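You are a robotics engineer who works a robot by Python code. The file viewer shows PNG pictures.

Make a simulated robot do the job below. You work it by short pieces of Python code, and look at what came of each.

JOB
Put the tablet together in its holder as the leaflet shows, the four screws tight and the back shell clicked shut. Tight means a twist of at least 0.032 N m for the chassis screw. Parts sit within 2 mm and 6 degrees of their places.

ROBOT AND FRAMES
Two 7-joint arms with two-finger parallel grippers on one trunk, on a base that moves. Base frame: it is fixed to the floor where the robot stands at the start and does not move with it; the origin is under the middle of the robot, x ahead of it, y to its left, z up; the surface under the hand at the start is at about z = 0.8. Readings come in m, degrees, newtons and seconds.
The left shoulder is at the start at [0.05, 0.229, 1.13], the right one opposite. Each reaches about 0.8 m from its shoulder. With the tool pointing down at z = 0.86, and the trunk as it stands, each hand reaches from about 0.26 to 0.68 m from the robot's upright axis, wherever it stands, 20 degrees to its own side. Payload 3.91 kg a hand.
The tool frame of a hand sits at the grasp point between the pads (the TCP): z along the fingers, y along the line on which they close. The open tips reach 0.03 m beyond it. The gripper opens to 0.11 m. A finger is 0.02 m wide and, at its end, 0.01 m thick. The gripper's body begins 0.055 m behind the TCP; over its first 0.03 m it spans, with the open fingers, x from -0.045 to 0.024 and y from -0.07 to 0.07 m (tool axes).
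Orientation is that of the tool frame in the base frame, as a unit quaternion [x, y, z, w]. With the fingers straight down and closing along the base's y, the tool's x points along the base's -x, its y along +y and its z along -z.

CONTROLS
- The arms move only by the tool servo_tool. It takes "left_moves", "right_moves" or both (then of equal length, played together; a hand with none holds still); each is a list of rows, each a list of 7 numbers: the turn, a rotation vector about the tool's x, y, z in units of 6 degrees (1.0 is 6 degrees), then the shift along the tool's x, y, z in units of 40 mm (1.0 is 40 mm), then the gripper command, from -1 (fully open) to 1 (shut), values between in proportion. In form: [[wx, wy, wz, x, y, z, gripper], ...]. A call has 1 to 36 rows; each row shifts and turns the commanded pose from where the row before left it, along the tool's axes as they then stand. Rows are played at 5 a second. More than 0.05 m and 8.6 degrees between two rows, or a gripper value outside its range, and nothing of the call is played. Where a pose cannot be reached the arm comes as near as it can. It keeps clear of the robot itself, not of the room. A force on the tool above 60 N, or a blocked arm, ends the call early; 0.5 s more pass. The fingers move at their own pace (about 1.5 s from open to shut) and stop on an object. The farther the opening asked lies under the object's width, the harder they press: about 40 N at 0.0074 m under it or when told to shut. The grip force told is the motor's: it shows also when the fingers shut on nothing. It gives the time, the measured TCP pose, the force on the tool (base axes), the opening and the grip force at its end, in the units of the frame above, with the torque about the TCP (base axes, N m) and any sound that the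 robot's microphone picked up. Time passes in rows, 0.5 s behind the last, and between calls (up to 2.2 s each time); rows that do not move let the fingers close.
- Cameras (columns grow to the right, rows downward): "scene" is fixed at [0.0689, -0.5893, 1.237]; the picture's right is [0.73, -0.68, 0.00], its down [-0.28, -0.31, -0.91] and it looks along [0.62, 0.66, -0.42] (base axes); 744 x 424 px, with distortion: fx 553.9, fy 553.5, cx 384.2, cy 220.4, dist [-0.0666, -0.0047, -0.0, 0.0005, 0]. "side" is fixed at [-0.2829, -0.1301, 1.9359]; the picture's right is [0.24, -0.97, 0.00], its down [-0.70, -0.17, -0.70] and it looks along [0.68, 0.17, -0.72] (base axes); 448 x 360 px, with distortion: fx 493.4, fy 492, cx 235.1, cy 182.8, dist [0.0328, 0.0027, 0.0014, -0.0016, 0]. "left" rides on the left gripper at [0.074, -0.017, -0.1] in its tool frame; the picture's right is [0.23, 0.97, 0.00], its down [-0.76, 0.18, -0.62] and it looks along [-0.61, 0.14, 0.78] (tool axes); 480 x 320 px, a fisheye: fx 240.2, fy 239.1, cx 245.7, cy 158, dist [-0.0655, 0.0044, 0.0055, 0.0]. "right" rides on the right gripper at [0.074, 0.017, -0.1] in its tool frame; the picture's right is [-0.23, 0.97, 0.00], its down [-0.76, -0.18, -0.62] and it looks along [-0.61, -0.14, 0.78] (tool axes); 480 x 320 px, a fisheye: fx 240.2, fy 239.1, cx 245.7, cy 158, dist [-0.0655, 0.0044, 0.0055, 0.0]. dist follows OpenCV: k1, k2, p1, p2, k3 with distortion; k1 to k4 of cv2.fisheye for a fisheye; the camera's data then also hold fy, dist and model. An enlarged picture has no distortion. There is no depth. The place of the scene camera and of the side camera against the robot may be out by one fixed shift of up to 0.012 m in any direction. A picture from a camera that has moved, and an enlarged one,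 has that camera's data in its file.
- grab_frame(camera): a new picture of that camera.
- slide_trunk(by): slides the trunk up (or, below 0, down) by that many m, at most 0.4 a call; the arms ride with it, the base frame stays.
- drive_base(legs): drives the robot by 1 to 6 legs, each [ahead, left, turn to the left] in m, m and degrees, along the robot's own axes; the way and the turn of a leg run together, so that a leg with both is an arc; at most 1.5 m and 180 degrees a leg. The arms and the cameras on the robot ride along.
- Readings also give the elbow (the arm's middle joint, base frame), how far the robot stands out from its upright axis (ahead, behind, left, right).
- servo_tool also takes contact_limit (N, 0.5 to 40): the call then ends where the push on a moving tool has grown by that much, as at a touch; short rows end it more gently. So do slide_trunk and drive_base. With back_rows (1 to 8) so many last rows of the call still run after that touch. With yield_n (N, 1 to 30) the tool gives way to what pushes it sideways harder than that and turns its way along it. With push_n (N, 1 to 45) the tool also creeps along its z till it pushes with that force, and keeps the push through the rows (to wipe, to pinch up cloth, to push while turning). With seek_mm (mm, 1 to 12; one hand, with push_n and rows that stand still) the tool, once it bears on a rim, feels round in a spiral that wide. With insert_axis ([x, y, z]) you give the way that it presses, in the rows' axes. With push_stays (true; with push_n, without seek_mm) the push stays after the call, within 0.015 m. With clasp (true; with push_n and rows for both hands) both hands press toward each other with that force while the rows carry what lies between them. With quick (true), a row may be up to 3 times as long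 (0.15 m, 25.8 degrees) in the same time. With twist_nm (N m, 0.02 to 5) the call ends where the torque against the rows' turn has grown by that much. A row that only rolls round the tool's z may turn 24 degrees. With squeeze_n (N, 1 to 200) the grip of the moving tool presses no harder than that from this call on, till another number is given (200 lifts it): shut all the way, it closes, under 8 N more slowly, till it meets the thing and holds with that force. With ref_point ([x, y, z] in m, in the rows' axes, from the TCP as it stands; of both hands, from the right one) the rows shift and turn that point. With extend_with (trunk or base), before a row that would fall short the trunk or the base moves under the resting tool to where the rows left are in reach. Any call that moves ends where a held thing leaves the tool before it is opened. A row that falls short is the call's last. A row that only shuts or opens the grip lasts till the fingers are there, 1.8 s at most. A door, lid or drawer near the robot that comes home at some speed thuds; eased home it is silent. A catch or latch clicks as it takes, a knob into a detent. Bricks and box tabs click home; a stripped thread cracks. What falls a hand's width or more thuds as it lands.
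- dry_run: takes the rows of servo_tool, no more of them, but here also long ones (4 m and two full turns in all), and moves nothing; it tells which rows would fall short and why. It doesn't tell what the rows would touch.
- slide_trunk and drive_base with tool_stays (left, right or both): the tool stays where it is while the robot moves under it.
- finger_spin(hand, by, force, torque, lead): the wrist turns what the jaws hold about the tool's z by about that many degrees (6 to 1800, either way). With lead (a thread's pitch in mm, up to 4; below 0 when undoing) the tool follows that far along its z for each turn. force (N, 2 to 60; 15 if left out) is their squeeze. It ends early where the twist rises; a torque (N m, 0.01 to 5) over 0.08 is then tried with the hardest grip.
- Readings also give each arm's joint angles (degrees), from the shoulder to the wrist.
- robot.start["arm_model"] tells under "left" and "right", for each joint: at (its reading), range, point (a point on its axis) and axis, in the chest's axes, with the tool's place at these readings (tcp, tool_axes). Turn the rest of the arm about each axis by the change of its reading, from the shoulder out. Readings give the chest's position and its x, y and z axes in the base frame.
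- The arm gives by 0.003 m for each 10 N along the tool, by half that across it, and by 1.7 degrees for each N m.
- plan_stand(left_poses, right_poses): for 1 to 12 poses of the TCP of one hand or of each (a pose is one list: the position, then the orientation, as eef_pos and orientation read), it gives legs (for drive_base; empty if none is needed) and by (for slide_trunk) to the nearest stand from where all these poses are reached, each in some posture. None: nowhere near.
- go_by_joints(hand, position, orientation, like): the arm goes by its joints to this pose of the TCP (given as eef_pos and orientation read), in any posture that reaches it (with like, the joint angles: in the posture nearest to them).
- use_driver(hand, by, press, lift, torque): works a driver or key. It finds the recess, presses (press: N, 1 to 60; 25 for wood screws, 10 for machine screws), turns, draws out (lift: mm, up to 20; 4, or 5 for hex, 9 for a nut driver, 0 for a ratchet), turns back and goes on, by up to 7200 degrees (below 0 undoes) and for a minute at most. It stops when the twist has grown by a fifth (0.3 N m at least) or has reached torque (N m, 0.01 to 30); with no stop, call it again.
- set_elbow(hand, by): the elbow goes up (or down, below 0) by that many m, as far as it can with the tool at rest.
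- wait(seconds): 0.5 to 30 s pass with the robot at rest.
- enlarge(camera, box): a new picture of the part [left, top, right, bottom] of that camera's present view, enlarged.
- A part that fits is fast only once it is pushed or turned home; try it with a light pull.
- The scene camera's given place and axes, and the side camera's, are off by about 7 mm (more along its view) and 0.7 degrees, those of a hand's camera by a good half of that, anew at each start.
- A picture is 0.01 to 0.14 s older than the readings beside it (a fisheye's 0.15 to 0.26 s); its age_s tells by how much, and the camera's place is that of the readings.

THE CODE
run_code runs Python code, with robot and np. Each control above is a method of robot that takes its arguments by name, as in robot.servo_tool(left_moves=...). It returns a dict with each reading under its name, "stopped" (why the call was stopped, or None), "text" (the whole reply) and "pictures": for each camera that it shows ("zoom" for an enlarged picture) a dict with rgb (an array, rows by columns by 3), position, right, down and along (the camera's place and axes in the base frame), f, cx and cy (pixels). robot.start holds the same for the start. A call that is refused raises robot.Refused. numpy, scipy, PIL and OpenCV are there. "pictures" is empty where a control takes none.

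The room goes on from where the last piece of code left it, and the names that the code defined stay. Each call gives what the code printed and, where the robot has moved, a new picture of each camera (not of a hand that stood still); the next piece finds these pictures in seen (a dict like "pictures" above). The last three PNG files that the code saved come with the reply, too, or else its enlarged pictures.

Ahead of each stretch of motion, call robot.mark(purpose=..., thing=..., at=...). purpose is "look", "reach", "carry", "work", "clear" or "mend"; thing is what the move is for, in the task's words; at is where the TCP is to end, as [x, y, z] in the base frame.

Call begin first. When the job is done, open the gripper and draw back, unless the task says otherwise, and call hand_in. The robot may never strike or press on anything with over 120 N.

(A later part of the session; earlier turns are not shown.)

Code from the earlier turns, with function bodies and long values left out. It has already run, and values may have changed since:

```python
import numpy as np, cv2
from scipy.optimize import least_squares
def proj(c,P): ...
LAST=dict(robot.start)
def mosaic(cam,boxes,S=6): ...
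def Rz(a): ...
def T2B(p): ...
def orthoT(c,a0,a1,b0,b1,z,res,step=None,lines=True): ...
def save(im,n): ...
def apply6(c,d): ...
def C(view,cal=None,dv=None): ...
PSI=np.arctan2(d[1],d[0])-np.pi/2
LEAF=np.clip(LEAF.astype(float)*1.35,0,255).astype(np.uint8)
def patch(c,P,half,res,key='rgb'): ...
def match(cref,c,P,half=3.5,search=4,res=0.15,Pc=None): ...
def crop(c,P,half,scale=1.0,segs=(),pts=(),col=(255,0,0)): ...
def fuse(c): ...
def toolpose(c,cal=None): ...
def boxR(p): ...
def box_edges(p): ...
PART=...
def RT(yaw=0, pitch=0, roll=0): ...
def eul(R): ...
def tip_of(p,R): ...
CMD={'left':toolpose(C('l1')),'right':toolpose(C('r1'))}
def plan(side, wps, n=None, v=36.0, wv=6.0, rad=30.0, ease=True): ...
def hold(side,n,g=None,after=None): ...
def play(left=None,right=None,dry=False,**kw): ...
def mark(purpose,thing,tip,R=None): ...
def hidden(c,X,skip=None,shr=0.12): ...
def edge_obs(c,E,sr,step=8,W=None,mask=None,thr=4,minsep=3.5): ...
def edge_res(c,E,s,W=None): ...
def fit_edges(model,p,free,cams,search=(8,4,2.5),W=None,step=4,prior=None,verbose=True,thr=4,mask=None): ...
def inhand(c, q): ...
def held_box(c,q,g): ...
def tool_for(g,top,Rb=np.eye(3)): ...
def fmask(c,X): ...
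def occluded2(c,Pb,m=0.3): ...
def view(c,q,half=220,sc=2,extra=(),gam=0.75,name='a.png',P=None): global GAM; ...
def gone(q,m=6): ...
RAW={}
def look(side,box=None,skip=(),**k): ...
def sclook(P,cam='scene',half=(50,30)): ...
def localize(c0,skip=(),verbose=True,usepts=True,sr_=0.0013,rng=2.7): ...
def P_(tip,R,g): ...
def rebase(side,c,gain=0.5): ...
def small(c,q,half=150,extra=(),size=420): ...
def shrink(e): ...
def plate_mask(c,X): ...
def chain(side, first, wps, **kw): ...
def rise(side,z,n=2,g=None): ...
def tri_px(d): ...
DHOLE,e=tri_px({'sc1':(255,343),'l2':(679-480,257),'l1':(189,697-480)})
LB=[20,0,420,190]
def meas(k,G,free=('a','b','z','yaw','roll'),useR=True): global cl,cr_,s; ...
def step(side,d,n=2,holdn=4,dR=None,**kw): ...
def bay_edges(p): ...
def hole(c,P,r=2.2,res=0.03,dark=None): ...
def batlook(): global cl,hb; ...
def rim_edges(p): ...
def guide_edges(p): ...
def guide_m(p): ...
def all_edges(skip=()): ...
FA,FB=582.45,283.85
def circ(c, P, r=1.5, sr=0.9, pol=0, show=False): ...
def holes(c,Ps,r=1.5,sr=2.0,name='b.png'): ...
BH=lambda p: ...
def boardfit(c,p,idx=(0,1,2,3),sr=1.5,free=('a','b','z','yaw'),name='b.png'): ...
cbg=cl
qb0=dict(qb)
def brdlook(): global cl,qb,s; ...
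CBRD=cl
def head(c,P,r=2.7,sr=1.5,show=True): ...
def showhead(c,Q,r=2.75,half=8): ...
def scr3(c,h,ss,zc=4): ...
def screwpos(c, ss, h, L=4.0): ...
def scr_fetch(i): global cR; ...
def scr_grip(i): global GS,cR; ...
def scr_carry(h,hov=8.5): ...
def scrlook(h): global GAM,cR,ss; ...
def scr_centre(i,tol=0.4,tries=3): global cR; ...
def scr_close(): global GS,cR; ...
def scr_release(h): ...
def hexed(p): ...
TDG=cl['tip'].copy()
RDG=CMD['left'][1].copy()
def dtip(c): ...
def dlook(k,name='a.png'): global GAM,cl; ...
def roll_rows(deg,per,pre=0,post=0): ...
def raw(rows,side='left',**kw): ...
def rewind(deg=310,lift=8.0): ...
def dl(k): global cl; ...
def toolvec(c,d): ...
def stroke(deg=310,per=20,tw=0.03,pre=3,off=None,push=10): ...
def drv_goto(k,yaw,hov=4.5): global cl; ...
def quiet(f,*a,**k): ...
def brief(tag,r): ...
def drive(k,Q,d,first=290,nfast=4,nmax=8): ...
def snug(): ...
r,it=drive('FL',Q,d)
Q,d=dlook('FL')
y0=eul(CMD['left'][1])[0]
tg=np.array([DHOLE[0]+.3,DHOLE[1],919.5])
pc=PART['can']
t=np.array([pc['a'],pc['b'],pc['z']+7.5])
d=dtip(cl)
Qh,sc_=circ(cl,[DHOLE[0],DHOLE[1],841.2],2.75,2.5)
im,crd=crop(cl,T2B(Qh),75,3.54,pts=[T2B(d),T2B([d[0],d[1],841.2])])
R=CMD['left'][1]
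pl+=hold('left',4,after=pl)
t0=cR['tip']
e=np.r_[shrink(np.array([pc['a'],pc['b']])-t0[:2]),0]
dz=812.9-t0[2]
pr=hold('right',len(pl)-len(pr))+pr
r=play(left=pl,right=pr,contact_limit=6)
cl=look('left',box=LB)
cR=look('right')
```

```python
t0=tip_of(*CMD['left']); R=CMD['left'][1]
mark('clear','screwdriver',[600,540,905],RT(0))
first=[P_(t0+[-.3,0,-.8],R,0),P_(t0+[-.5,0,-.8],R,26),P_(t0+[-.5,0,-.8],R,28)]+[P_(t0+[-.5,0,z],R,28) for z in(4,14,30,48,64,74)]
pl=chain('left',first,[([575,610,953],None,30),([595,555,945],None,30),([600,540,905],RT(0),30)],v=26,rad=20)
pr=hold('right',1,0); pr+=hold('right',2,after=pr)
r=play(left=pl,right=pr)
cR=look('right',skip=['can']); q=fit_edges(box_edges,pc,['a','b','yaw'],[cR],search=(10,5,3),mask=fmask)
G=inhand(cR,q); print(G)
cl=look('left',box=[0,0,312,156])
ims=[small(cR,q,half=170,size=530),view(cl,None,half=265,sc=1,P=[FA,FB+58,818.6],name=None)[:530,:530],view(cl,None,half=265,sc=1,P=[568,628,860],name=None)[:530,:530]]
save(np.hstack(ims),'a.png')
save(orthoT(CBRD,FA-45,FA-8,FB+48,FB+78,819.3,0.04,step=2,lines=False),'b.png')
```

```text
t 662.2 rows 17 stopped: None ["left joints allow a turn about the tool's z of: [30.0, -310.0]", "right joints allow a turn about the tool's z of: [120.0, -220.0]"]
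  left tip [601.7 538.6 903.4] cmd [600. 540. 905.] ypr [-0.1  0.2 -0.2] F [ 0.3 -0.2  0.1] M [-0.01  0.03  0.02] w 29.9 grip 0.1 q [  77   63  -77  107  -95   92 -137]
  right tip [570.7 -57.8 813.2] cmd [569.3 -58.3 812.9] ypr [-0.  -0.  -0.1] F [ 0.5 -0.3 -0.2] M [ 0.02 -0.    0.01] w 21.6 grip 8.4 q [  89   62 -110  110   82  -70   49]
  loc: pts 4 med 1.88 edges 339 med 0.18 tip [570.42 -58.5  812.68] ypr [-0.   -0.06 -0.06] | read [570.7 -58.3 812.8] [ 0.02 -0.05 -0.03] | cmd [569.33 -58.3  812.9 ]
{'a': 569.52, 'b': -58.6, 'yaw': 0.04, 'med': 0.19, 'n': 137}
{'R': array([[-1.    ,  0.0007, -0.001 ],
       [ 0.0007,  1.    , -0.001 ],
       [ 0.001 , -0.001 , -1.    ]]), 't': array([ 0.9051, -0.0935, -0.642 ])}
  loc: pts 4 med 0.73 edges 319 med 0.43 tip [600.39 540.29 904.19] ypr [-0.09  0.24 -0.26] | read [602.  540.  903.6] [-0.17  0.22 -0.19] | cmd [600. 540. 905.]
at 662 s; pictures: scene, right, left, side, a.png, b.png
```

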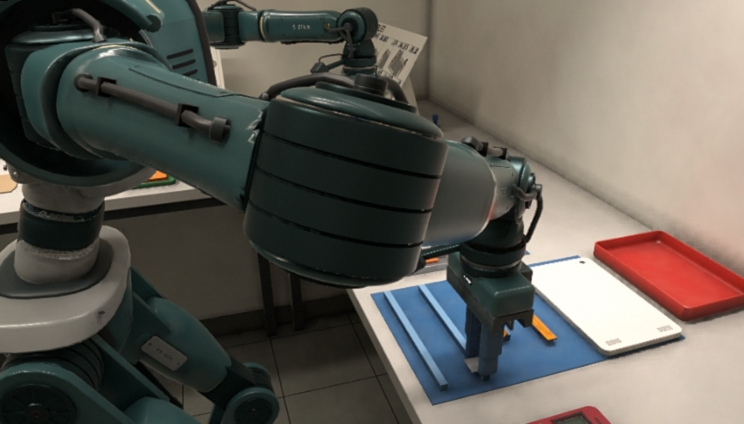

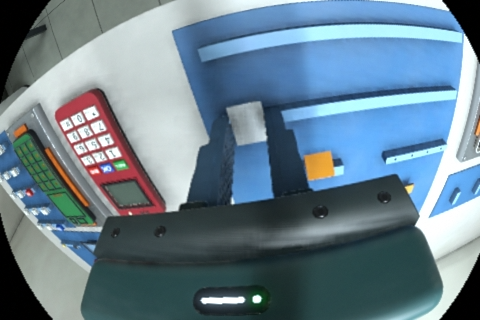

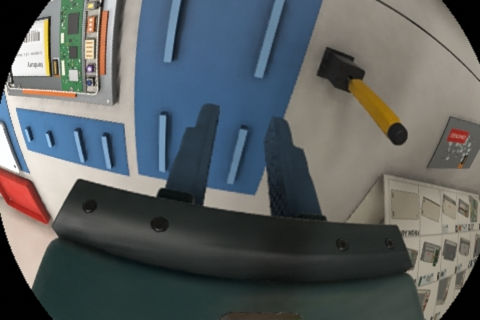

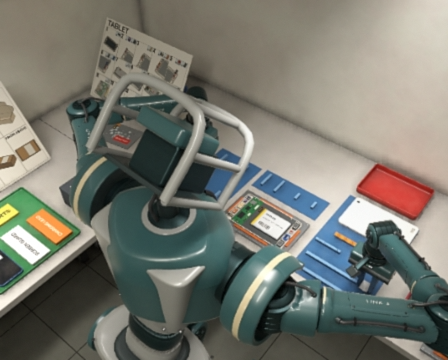

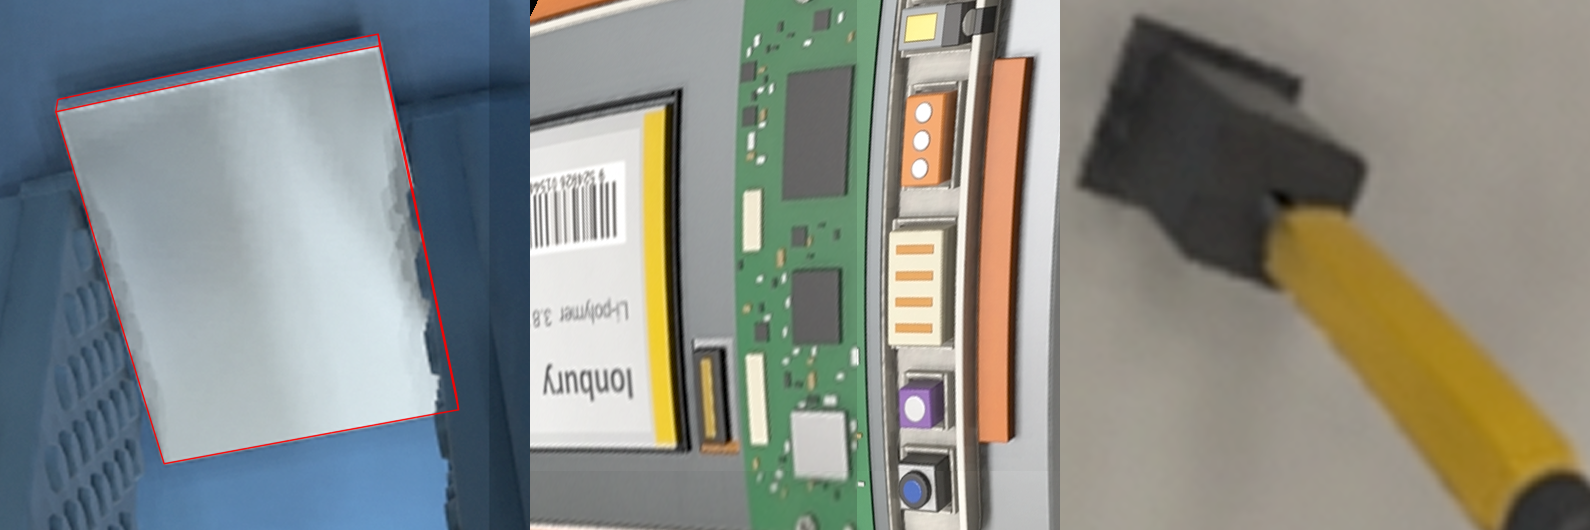

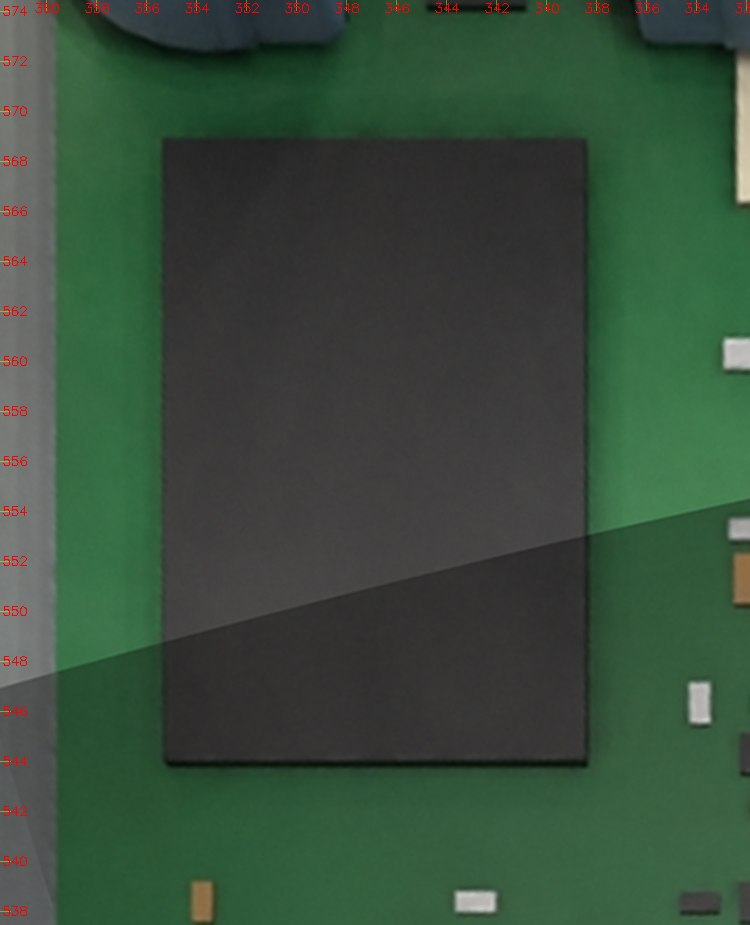

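```python
PART['can']['held']=1; gone(pc); G['t'][2]=-0.8
CAN=np.array([556.55,347.0]); CL2=cl
tip,R=tool_for(G,[*CAN,827.0]); t0=tip_of(*CMD['right']); mark('carry','shield can',tip-[0,0,6.5],R)
pr=chain('right',rise('right',823,n=3),[([t0[0],t0[1]+10,848],None,None),([tip[0],tip[1],848],R,None),(tip,R,None)],v=34); pr+=hold('right',5,after=pr)
r=play(right=pr)
cR=look('right'); q=held_box(cR,pc,G); q=fit_edges(box_edges,q,['a','b','yaw'],[cR],search=(8,5,3),mask=fmask)
bd=fit_edges(box_edges,{**PART['board'],'toponly':1},['a','b','yaw'],[cR],search=(10,5,3),mask=fmask)
view(cR,q,half=330,sc=2,extra=[box_edges(bd)],name='a.png');
```

```text
t 667.2 rows 24 stopped: None ["right joints allow a turn about the tool's z of: [90.0, -250.0]"]
  right tip [557.8 347.6 826.1] cmd [557.5 347.1 826.2] ypr [-0.  -0.  -0.1] F [-0.1 -0.  -1.4] M [ 0.02  0.02 -0.01] w 21.6 grip 8.5 q [  85   -6 -103   79   87  -77   85]
  loc: pts 1 med 0.38 edges 228 med 0.41 tip [558.68 348.34 821.2 ] ypr [ 0.1  -0.13 -0.04] | read [557.6 347.4 825.6] [-0.01 -0.08 -0.06] | cmd [557.46 347.09 826.2 ]
{'a': 557.71, 'b': 348.3, 'yaw': 0.08, 'med': 0.24, 'n': 137}
{'a': 582.2, 'b': 342.48, 'yaw': -90.13, 'med': 0.05, 'n': 67}
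at 667 s; pictures: scene, right, side, a.png
```

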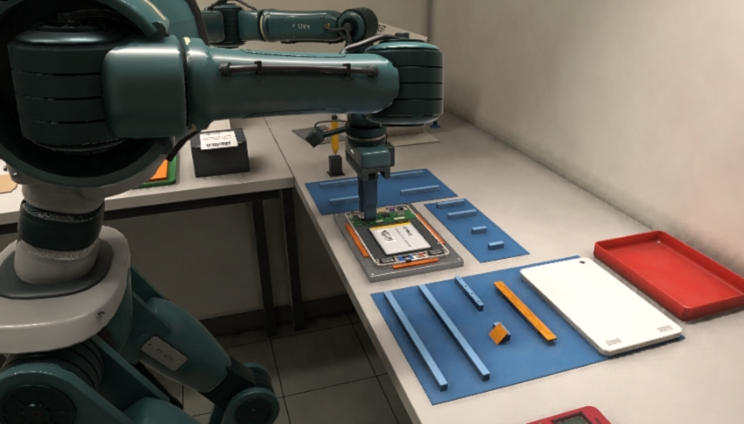

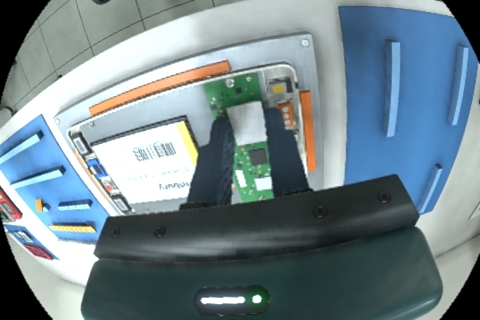

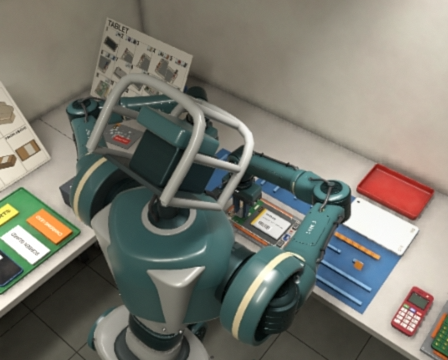

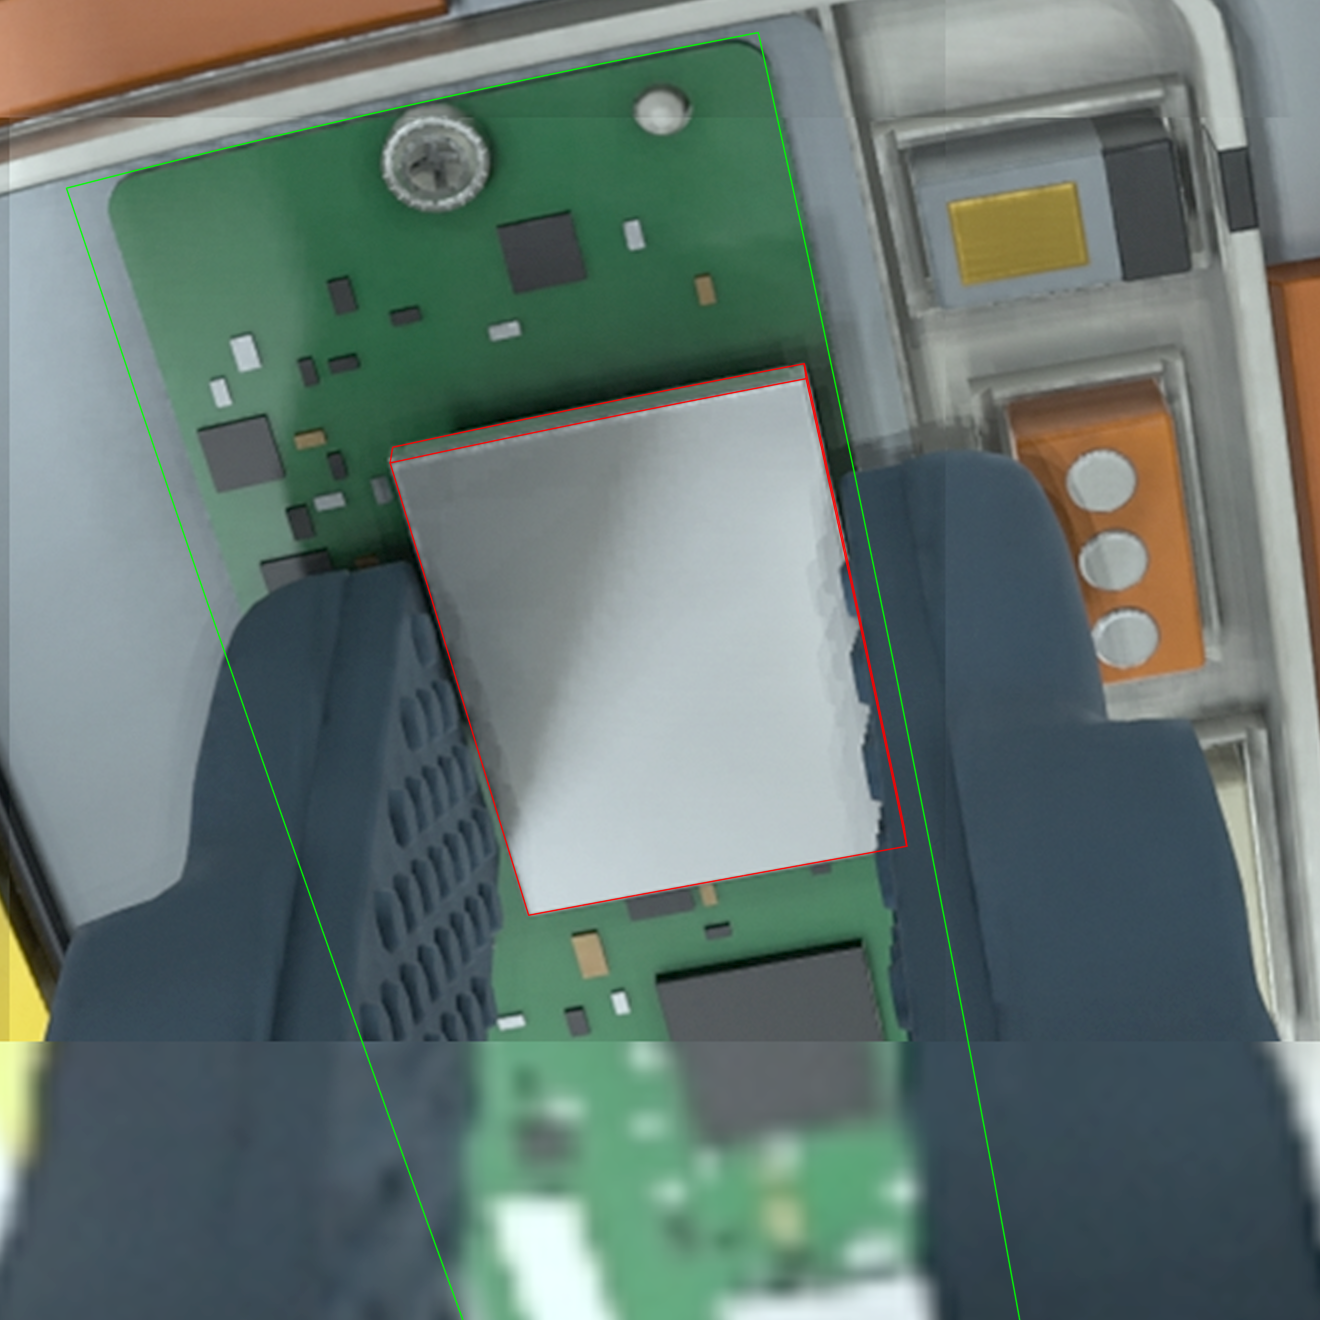

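```python
def moved_cam(c,q0,q1):
    R=Rz(PSI)@boxR(q1)@boxR(q0).T@Rz(PSI).T; o0=T2B([q0['a'],q0['b'],q0['z']]); o1=T2B([q1['a'],q1['b'],q1['z']])
    c=dict(c); c['position']=o1+R@(np.asarray(c['position'])-o0)
    for k_ in('right','down','along'): c[k_]=R@np.asarray(c[k_])
    return c
BQ={**PART['board'],'a':582.5,'b':341.95,'z':818.6,'yaw':-90,'pitch':0,'roll':0}
VB=moved_cam(cbg,{**qb0,'pitch':0,'roll':0},BQ)
TP=[]
for u in np.arange(-48,50,5.0):
    for v in np.arange(-14,15,4.5):
        P=np.array([BQ['a']+u,BQ['b']+v,819.0])
        if occluded2(cbg,T2B(np.array([qb0['a'],qb0['b'],qb0['z']])+boxR(qb0)@np.array([-v,u,0])),m=3): continue
        t=patch(VB,P,2.6,0.15)
        if t is None: continue
        g=cv2.cvtColor(t,cv2.COLOR_RGB2GRAY).astype(np.float32); gx=cv2.Sobel(g,cv2.CV_32F,1,0); gy=cv2.Sobel(g,cv2.CV_32F,0,1)
        ev=np.linalg.eigvalsh([[(gx*gx).mean(),(gx*gy).mean()],[(gx*gy).mean(),(gy*gy).mean()]])[0]
        if ev>250 and not(-43<u<-9 and v>-8) and not (27<u<47 and v>-5): TP.append((VB,P))
print(len(TP))
def tloc(c0,pts=None,search=4,verbose=True,edges=True,thr=0.8,skip=()):
    # pose from tablet features first, then polish with the edges
    pts=TP if pts is None else pts; p0,R0=toolpose(c0); d=np.zeros(6); sr_=0.0013
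    def pri(d): return np.r_[(toolpose(apply6(c0,d))[0]-p0)/0.0012,d[:3]/sr_]
    for srch in(search,1.5):
        c=apply6(c0,d); X=[];U=[]
        for cr,P in pts:
            if occluded2(c,T2B(P),m=3): continue
            m=match(cr,c,P,half=2.6,search=srch)
            if m and m[0]>thr: X.append(T2B(P)); U.append(m[1])
        X=np.array(X).reshape(-1,3); U=np.array(U).reshape(-1,2)
        if len(X)<3: print('  tloc: too few points',len(X)); return localize(c0,skip)
        f=lambda x:np.r_[(proj(apply6(c0,x*1e-3),X)-U).ravel()/1.2,pri(x*1e-3)]
        d=least_squares(f,d*1e3,loss='soft_l1').x*1e-3
    S=np.zeros((0,7)); E=all_edges(skip)
    if edges:
        for sr in(5,3):
            S=edge_obs(apply6(c0,d),E,sr,10,mask=hidden); k=np.sqrt(min(1,25/max(len(S),1)))/1.5
            f=lambda x:np.r_[(proj(apply6(c0,x*1e-3),X)-U).ravel()/1.2,edge_res(apply6(c0,x*1e-3),E,S)*k,pri(x*1e-3)]
            d=least_squares(f,d*1e3,loss='soft_l1').x*1e-3
    c=apply6(c0,d); p,R=toolpose(c); c['tip']=tip_of(p,R); c['R']=R
    if verbose: print('  tloc: pts %d med %.2f edges %d med %.2f'%(len(X),np.median(np.abs(proj(c,X)-U)),len(S),np.median(np.abs(edge_res(c,E,S))) if len(S) else 0),'tip',c['tip'].round(2),'ypr',eul(R).round(2),'| read',tip_of(p0,R0).round(1),'| cmd',tip_of(*CMD[c['cam']]).round(2))
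    return c
def tlook(side,box=None,**k):
    m=fuse(mosaic(side,[box or ([116,0,428,190] if side=='right' else LB)])); RAW[side]=m; return tloc(C(m),**k)
cR=tlook('right'); q=held_box(cR,pc,G); q=fit_edges(box_edges,q,['a','b','yaw'],[cR],search=(8,5,3),mask=fmask)
c_=tloc(C(RAW['right']),edges=False)
view(cR,q,half=330,sc=1.5,extra=[box_edges({**BQ,'toponly':1})],name='a.png');
```

```text
60
  tloc: pts 21 med 0.43 edges 251 med 1.69 tip [557.3  347.58 825.86] ypr [ 0.19 -0.25 -0.11] | read [557.6 347.4 825.6] | cmd [557.46 347.09 826.2 ]
{'a': 556.32, 'b': 347.54, 'yaw': 0.15, 'med': 0.16, 'n': 137}
  tloc: pts 21 med 0.24 edges 0 med 0.00 tip [557.04 347.67 826.38] ypr [ 0.18 -0.07 -0.1 ] | read [557.6 347.4 825.6] | cmd [557.46 347.09 826.2 ]
at 667 s; pictures: a.png
```

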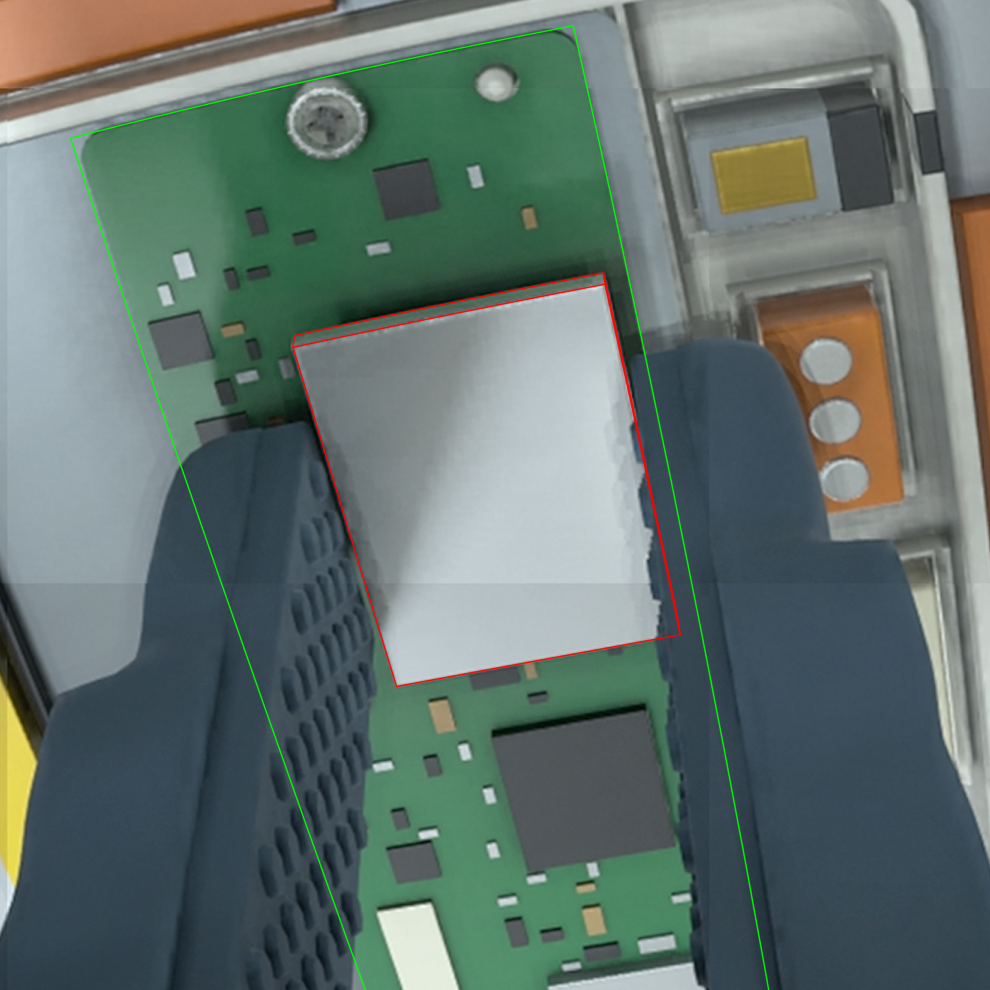

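```python
CAN=np.array([BQ['a']-26,BQ['b']+5])
def canlook():
    global cR,q
    cR=tlook('right',edges=False); q=held_box(cR,pc,G); q=fit_edges(box_edges,q,['a','b','yaw'],[cR],search=(8,5,3),mask=fmask); print('  off',np.round([q['a']-CAN[0],q['b']-CAN[1]],2),'top z %.2f'%q['z'])
    ss=sclook([*CAN,820],half=(24,14))
    save(np.hstack([view(cR,q,half=200,sc=1.5,name=None)[:600,:600],view(ss,None,half=100,sc=3,P=[*CAN,820],name=None)[:600,:600]]),'a.png')
r=step('right',[0.3,-0.4,-4.2],n=3,holdn=4); canlook()
```

```text
t 668.7 rows 7 stopped: None ["right joints allow a turn about the tool's z of: [90.0, -250.0]"]
  right tip [557.2 346.4 821.6] cmd [557.8 346.7 822. ] ypr [-0.  -0.  -0.1] F [0.1 0.  0.1] M [ 0.02 -0.02 -0.01] w 21.6 grip 8.5 q [  84   -6 -103   79   87  -77   86]
  tloc: pts 19 med 0.32 edges 0 med 0.00 tip [556.56 347.1  820.93] ypr [ 0.16 -0.1  -0.12] | read [557.6 346.2 821.1] | cmd [557.76 346.69 822.  ]
{'a': 555.91, 'b': 347.03, 'yaw': 0.15, 'med': 0.26, 'n': 136}
  off [-0.59  0.08] top z 821.73
at 669 s; pictures: scene, right, side, a.png
```

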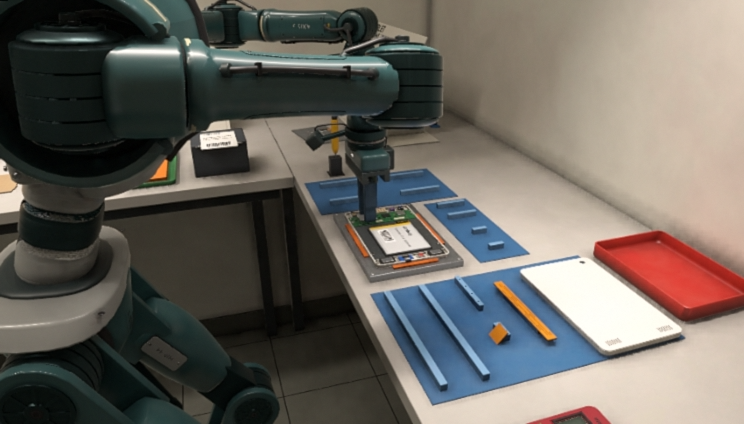

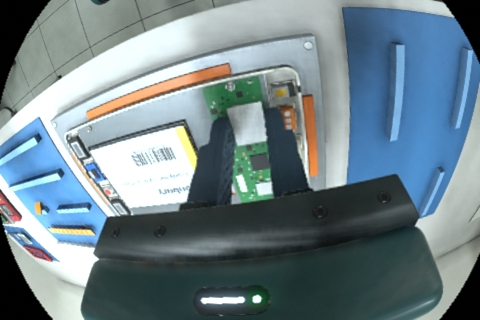

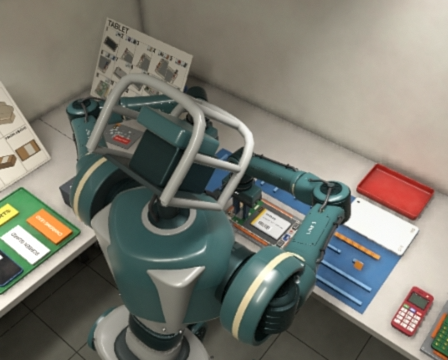

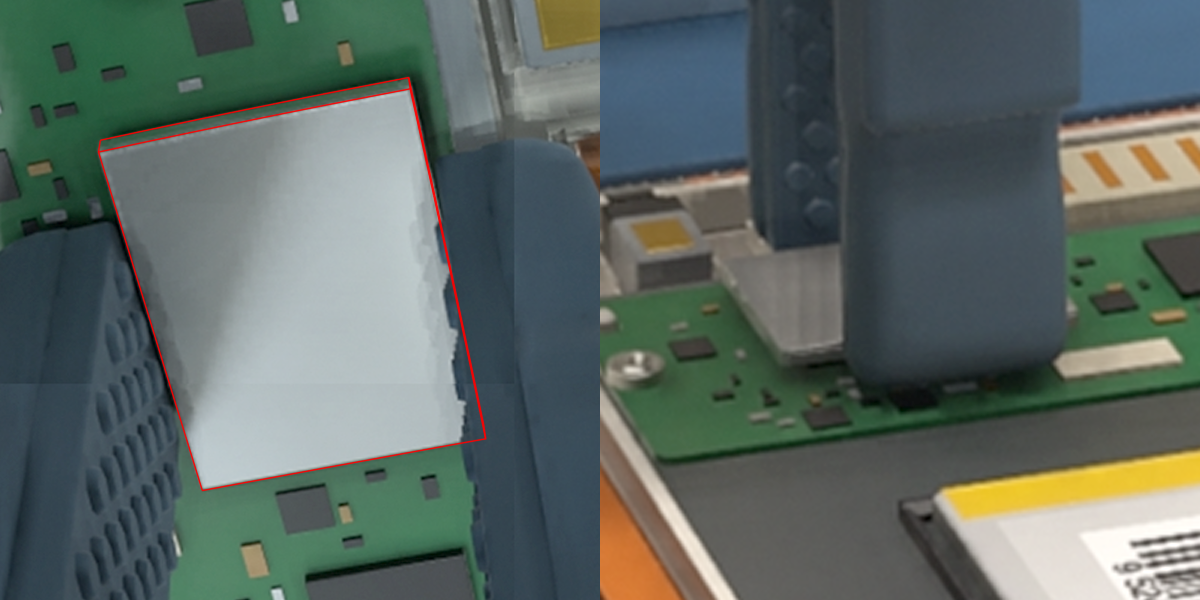

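```python
t0=tip_of(*CMD['right']); R=CMD['right'][1]
pr=[P_(t0+[.45,0,-.3],R,0),P_(t0+[.45,0,-1.0],R,0),P_(t0+[.45,0,-2.0],R,0)]; pr+=hold('right',4,after=pr)
r=play(right=pr); canlook()
```

```text
t 670.2 rows 7 stopped: None ["right joints allow a turn about the tool's z of: [90.0, -250.0]"]
  right tip [558.9 346.5 820.3] cmd [558.2 346.7 820. ] ypr [-0.  -0.  -0.1] F [ 0.8 -0.7  0.6] M [ 0.04 -0.   -0.02] w 21.6 grip 7.9 q [  84   -6 -103   79   87  -77   85]
  tloc: pts 19 med 0.32 edges 0 med 0.00 tip [557.25 347.04 820.31] ypr [ 0.13 -0.07 -0.14] | read [558.5 346.2 820.1] | cmd [558.21 346.69 820.  ]
{'a': 556.63, 'b': 346.96, 'yaw': 0.14, 'med': 0.2, 'n': 135}
  off [0.13 0.01] top z 821.11
at 670 s; pictures: scene, side, a.png
```

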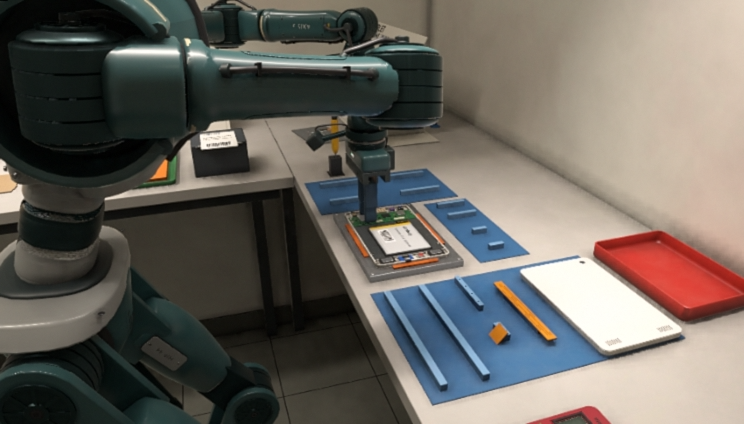

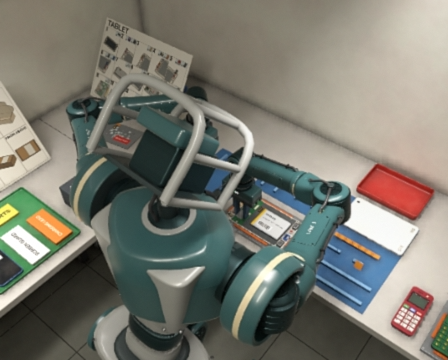

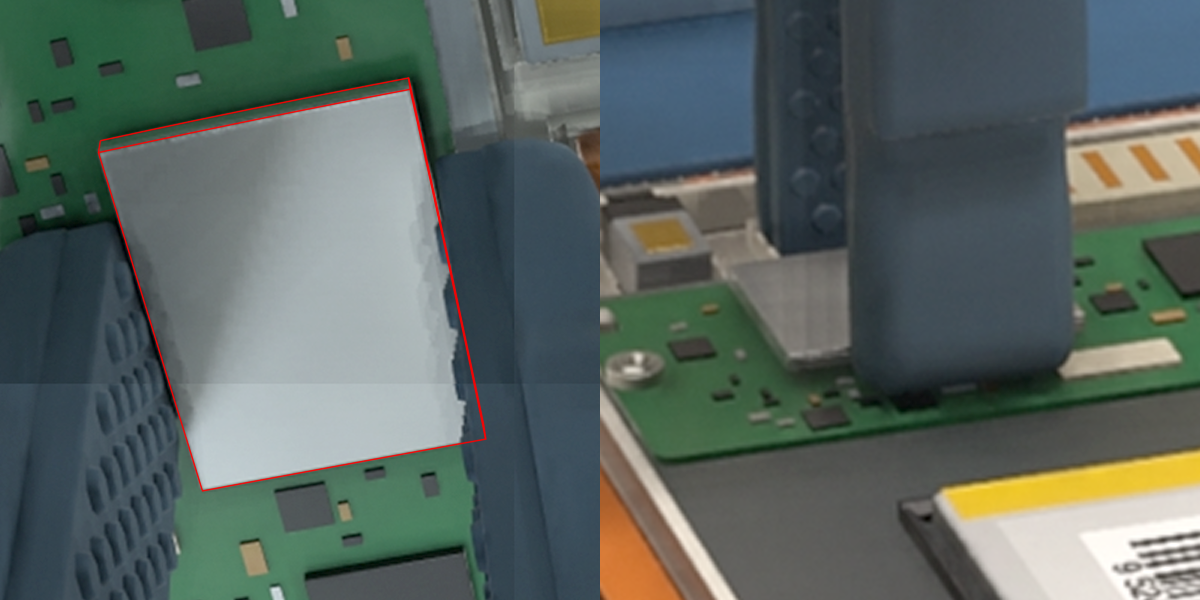

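```python
r=step('right',[0,0,-1.2],n=1,holdn=2)
t0=tip_of(*CMD['right']); R=CMD['right'][1]; x,y=t0[0]-.7,t0[1]
mark('work','shield can',[*CAN,820.7],R)
pr=[P_(t0+[0,0,.8],R,25.5),P_(t0+[0,0,1.6],R,25.5),P_([x,y,823.5],R,25.5),P_([x,y,826],R,25.5),P_([x,y,826],R,0),P_([x,y,823],R,0),P_([x,y,820],R,0),P_([x,y,817.5],R,0),P_([x,y,815.8],R,0)]; pr+=hold('right',4,after=pr)
r=play(right=pr)
cR=tlook('right',edges=False); q=fit_edges(box_edges,{**q,'z':820.5,'pitch':0,'roll':0},['a','b','yaw'],[cR],search=(8,5,3),mask=fmask)
ss=sclook([*CAN,820],half=(24,14))
save(np.hstack([view(cR,q,half=200,sc=1.5,name=None)[:600,:600],view(ss,None,half=100,sc=3,P=[*CAN,820],name=None)[:600,:600]]),'a.png')
```

```text
t 670.9 rows 3 stopped: None ["right joints allow a turn about the tool's z of: [90.0, -250.0]", 'heard: snap']
  right tip [557.8 346.6 820. ] cmd [558.2 346.7 818.8] ypr [-0.  -0.2 -0.2] F [0.  0.  2.9] M [-0.07 -0.01  0.  ] w 21.6 grip 8.6 q [  84   -6 -103   79   87  -77   85]
t 675.4 rows 13 stopped: None ["right joints allow a turn about the tool's z of: [90.0, -250.0]"]
  right tip [557.5 346.  820.6] cmd [557.5 346.7 815.8] ypr [-0.  -0.4 -0. ] F [ 0.3 -1.5 13.8] M [ 0.   -0.01  0.03] w 0.0 grip 0.0 q [  84   -6 -103   79   86  -77   86]
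  tloc: pts 13 med 0.85 edges 0 med 0.00 tip [556.93 346.64 820.02] ypr [ 0.04 -0.36 -0.07] | read [557.1 346.1 820.1] | cmd [557.51 346.69 815.8 ]
{'a': 556.5, 'b': 346.9, 'yaw': 0.31, 'med': 0.18, 'n': 96}
at 675 s; pictures: scene, right, side, a.png
```

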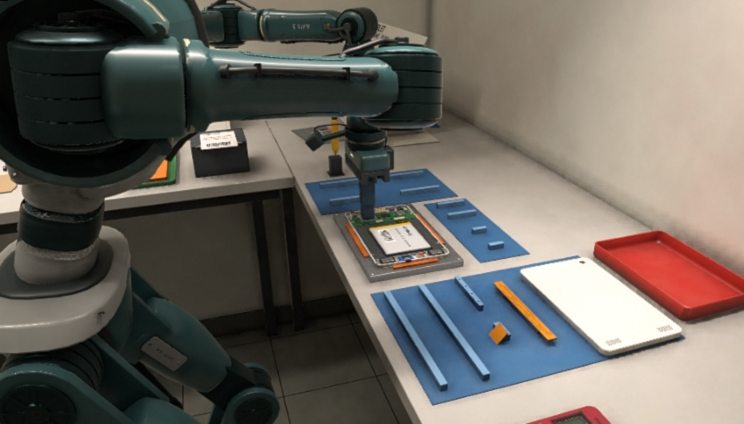

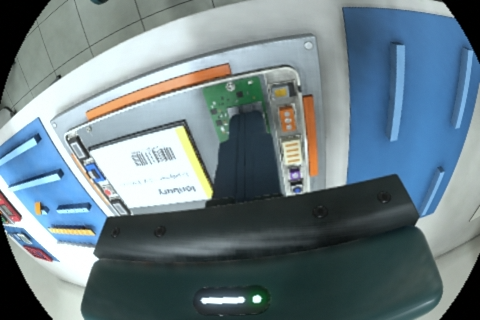

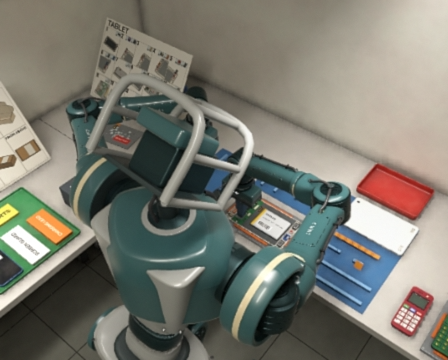

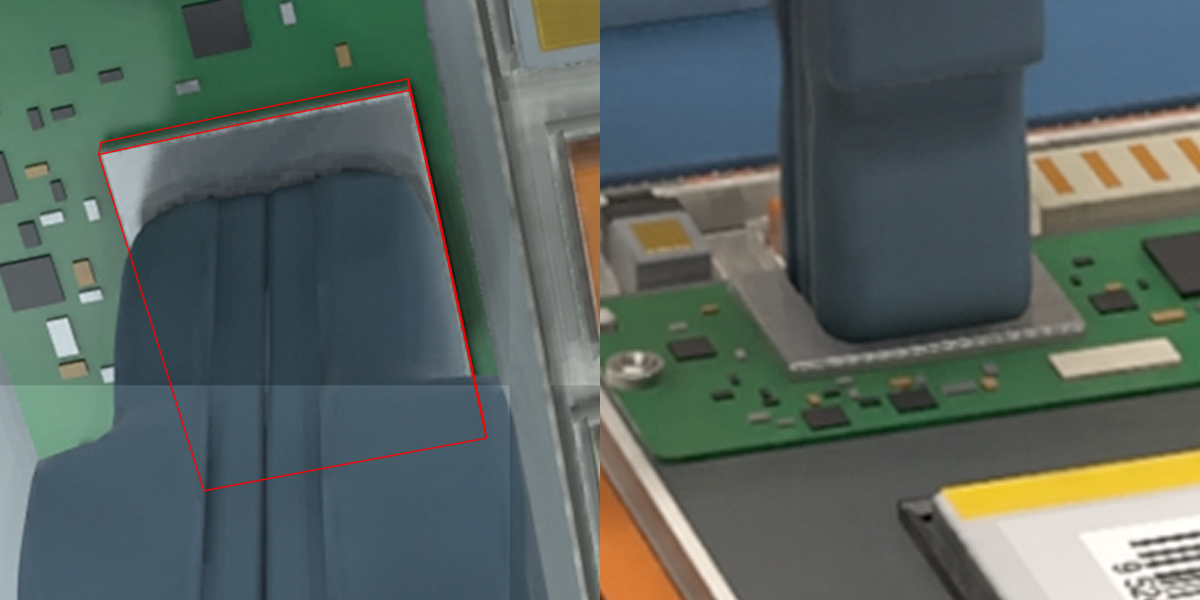

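```python
PART['can'].update(a=556.5,b=346.9,z=820.4,held=0,noloc=1)
m=C(fuse(mosaic('left',[[380,170,480,300]])))
x=m['rgb'][170*6:300*6,380*6:480*6]; x=np.rot90(x,2); x=(255*(x/255.)**0.8).astype(np.uint8)
save(cv2.resize(np.ascontiguousarray(x),None,fx=1.8,fy=1.8,interpolation=cv2.INTER_CUBIC),'a.png')
ss=sclook([650,15,812],half=(45,40)); SRB=ss
view(ss,None,half=240,sc=3,P=[650,15,812],name='b.png'); print(type(LEAF), getattr(LEAF,'shape',None))
```

```text
<class 'numpy.ndarray'> (2300, 2600, 3)
at 675 s; pictures: a.png, b.png
```

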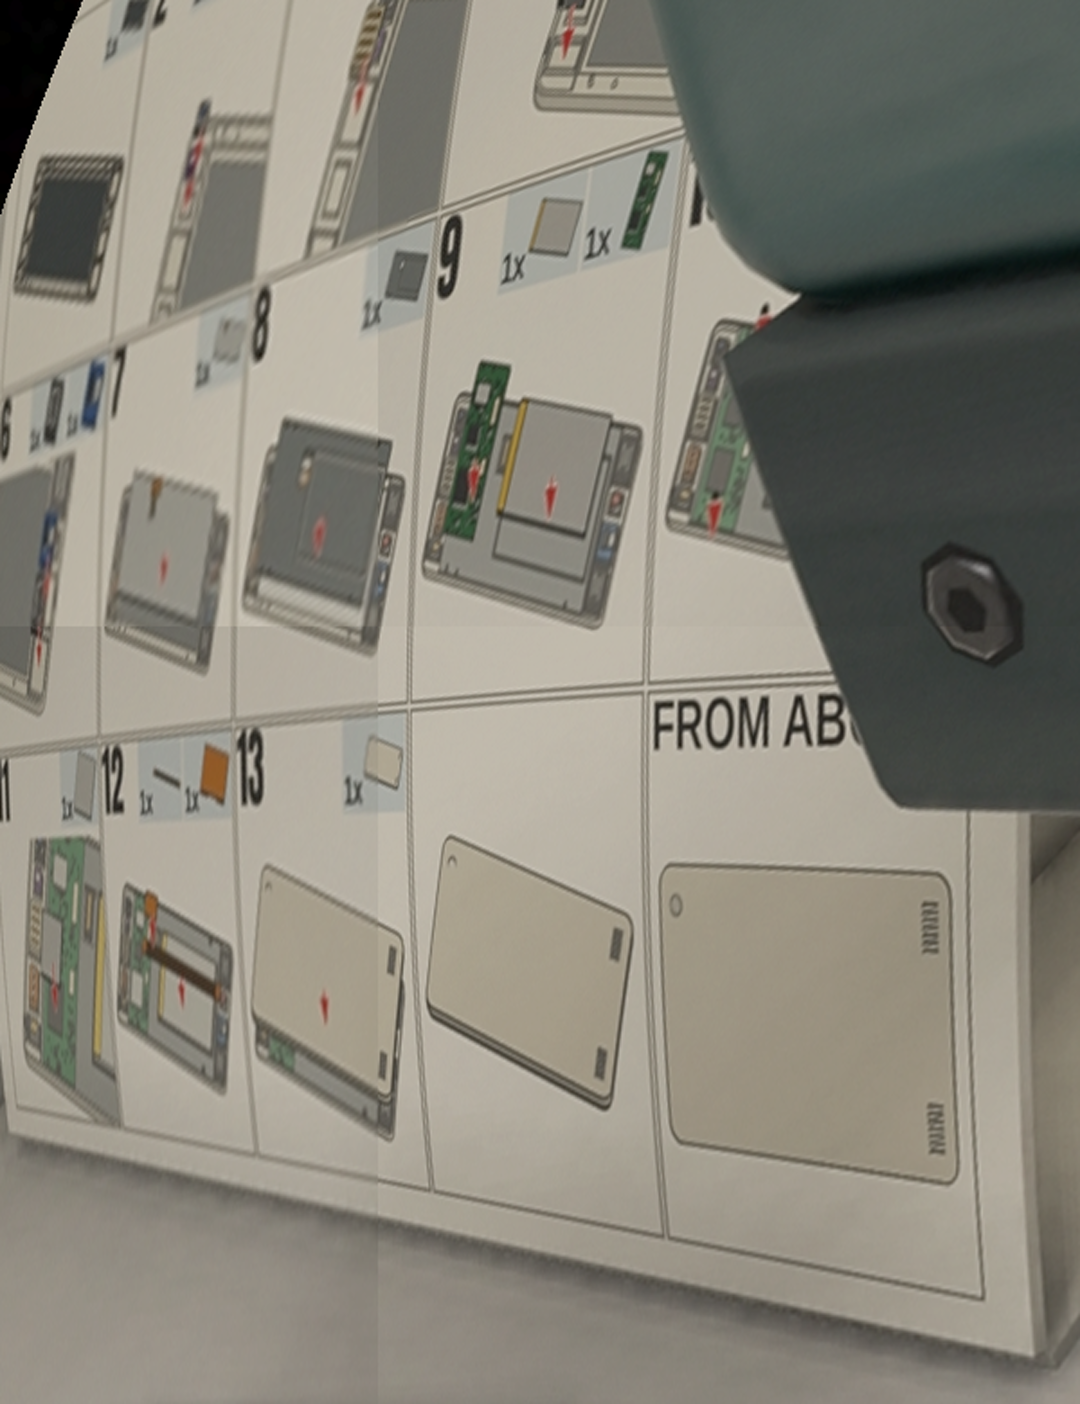

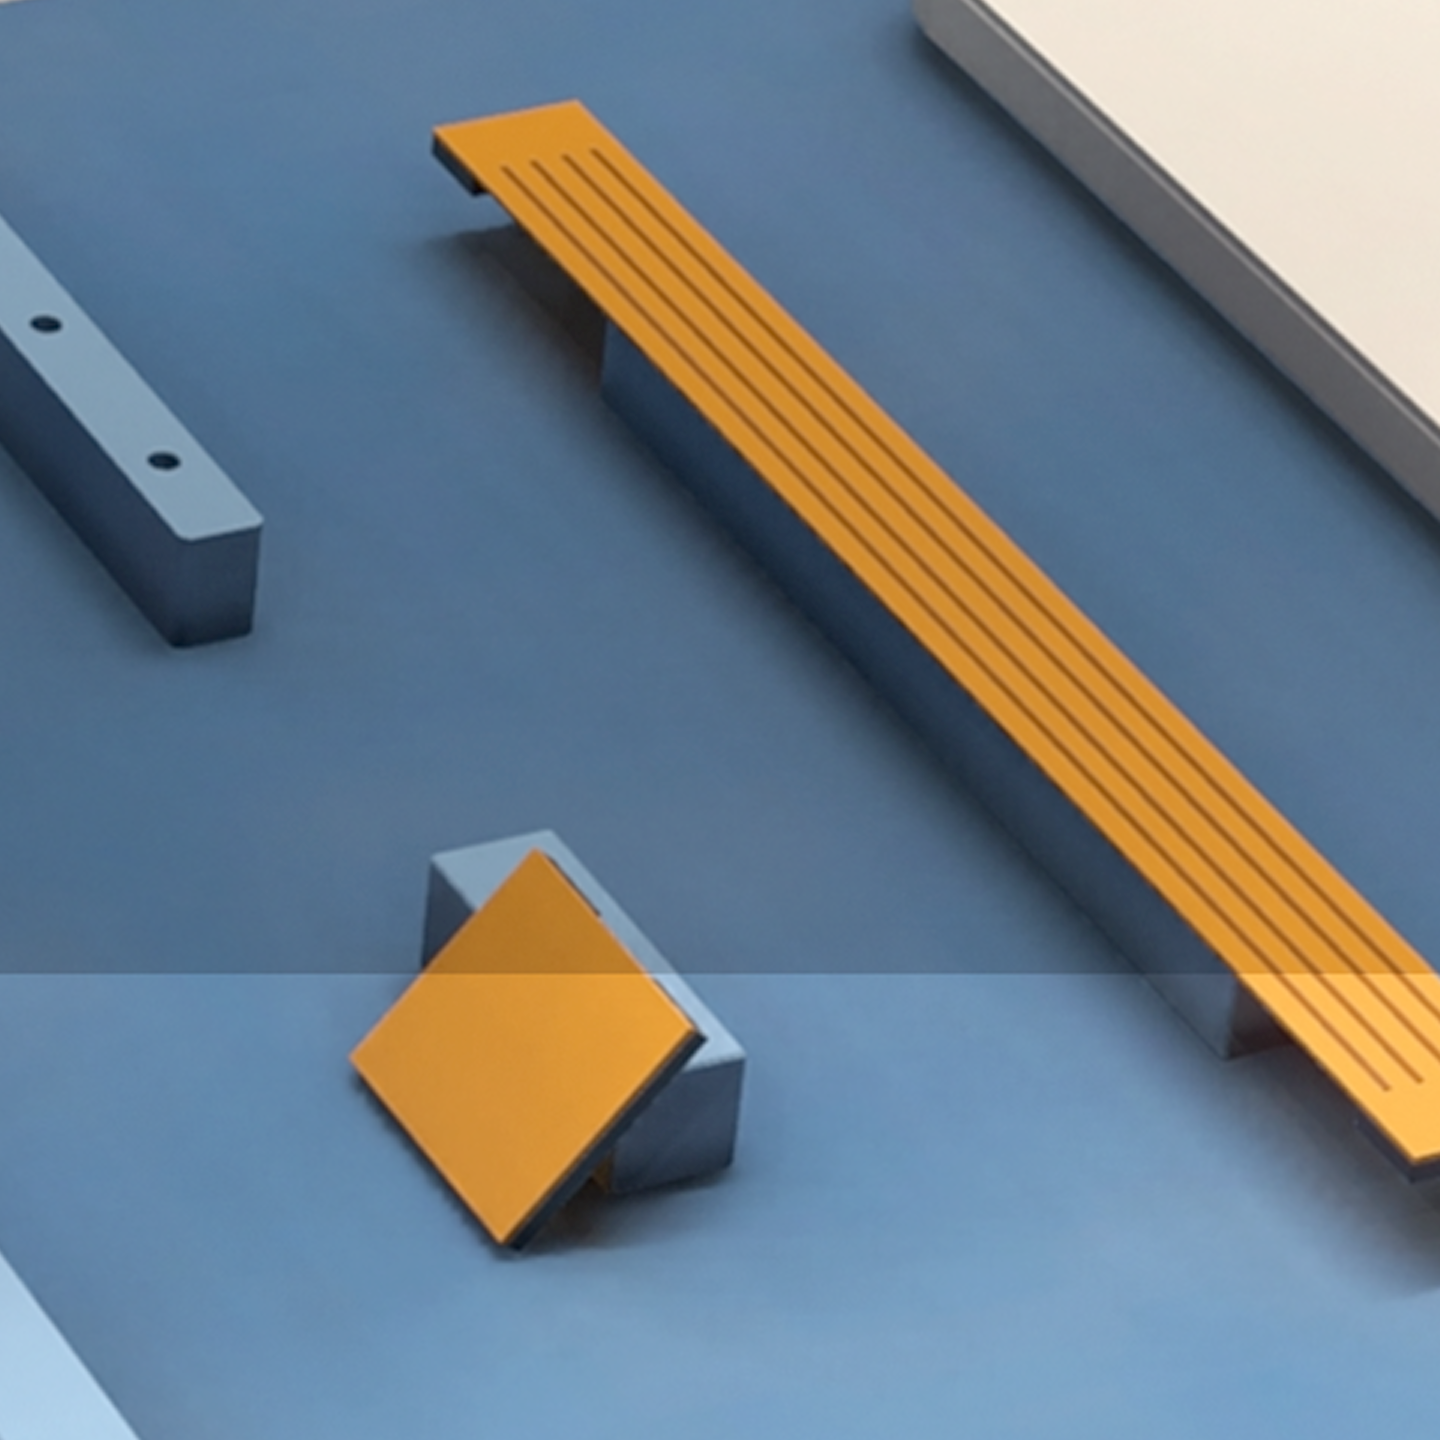

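```python
prb=PART['ribbon']; t0=tip_of(*CMD['right']); RG=RT(90+prb['yaw']); tg=np.array([prb['a']-0.14,prb['b']-66.3,prb['z']])
mark('reach','ribbon',tg-[0,0,1.5],RG)
pr=chain('right',rise('right',828,n=3),[([t0[0]+3,t0[1]-12,850],None,5),([tg[0],tg[1],850],RG,22),(tg+[0,0,7],RG,22)],v=36,wv=7); pr+=hold('right',4,after=pr)
r=play(right=pr)
cR=look('right',box=[116,0,428,190])
q=fit_edges(box_edges,prb,['a','b','yaw'],[cR],search=(8,5,3),mask=fmask)
view(cR,q,half=330,sc=2,P=tg+[0,15,0],name='a.png')
save(orthoT(VB,FA-22,FA+42,FB+38,FB+54,819.1,0.04,step=2,lines=False).transpose(1,0,2)[::-1].copy()[::-1],'b.png')
```

```text
t 680.5 rows 25 stopped: None ["right joints allow a turn about the tool's z of: [220.0, -120.0]"]
  right tip [674.4 -43.2 817.5] cmd [675.2 -42.5 819.5] ypr [89.9  0.1  0.1] F [ 0.6 -0.3  0.4] M [ 0.02 -0.    0.02] w 21.5 grip 0.1 q [  89   46 -107   84   91  -72  -52]
  loc: pts 6 med 0.66 edges 253 med 0.29 tip [674.61 -43.32 817.89] ypr [89.91  0.13  0.1 ] | read [674.9 -43.3 817.6] [89.91  0.09  0.07] | cmd [675.18 -42.46 819.51]
{'a': 675.41, 'b': 23.42, 'yaw': -0.06, 'med': 0.04, 'n': 49}
at 681 s; pictures: scene, right, side, a.png, b.png
```

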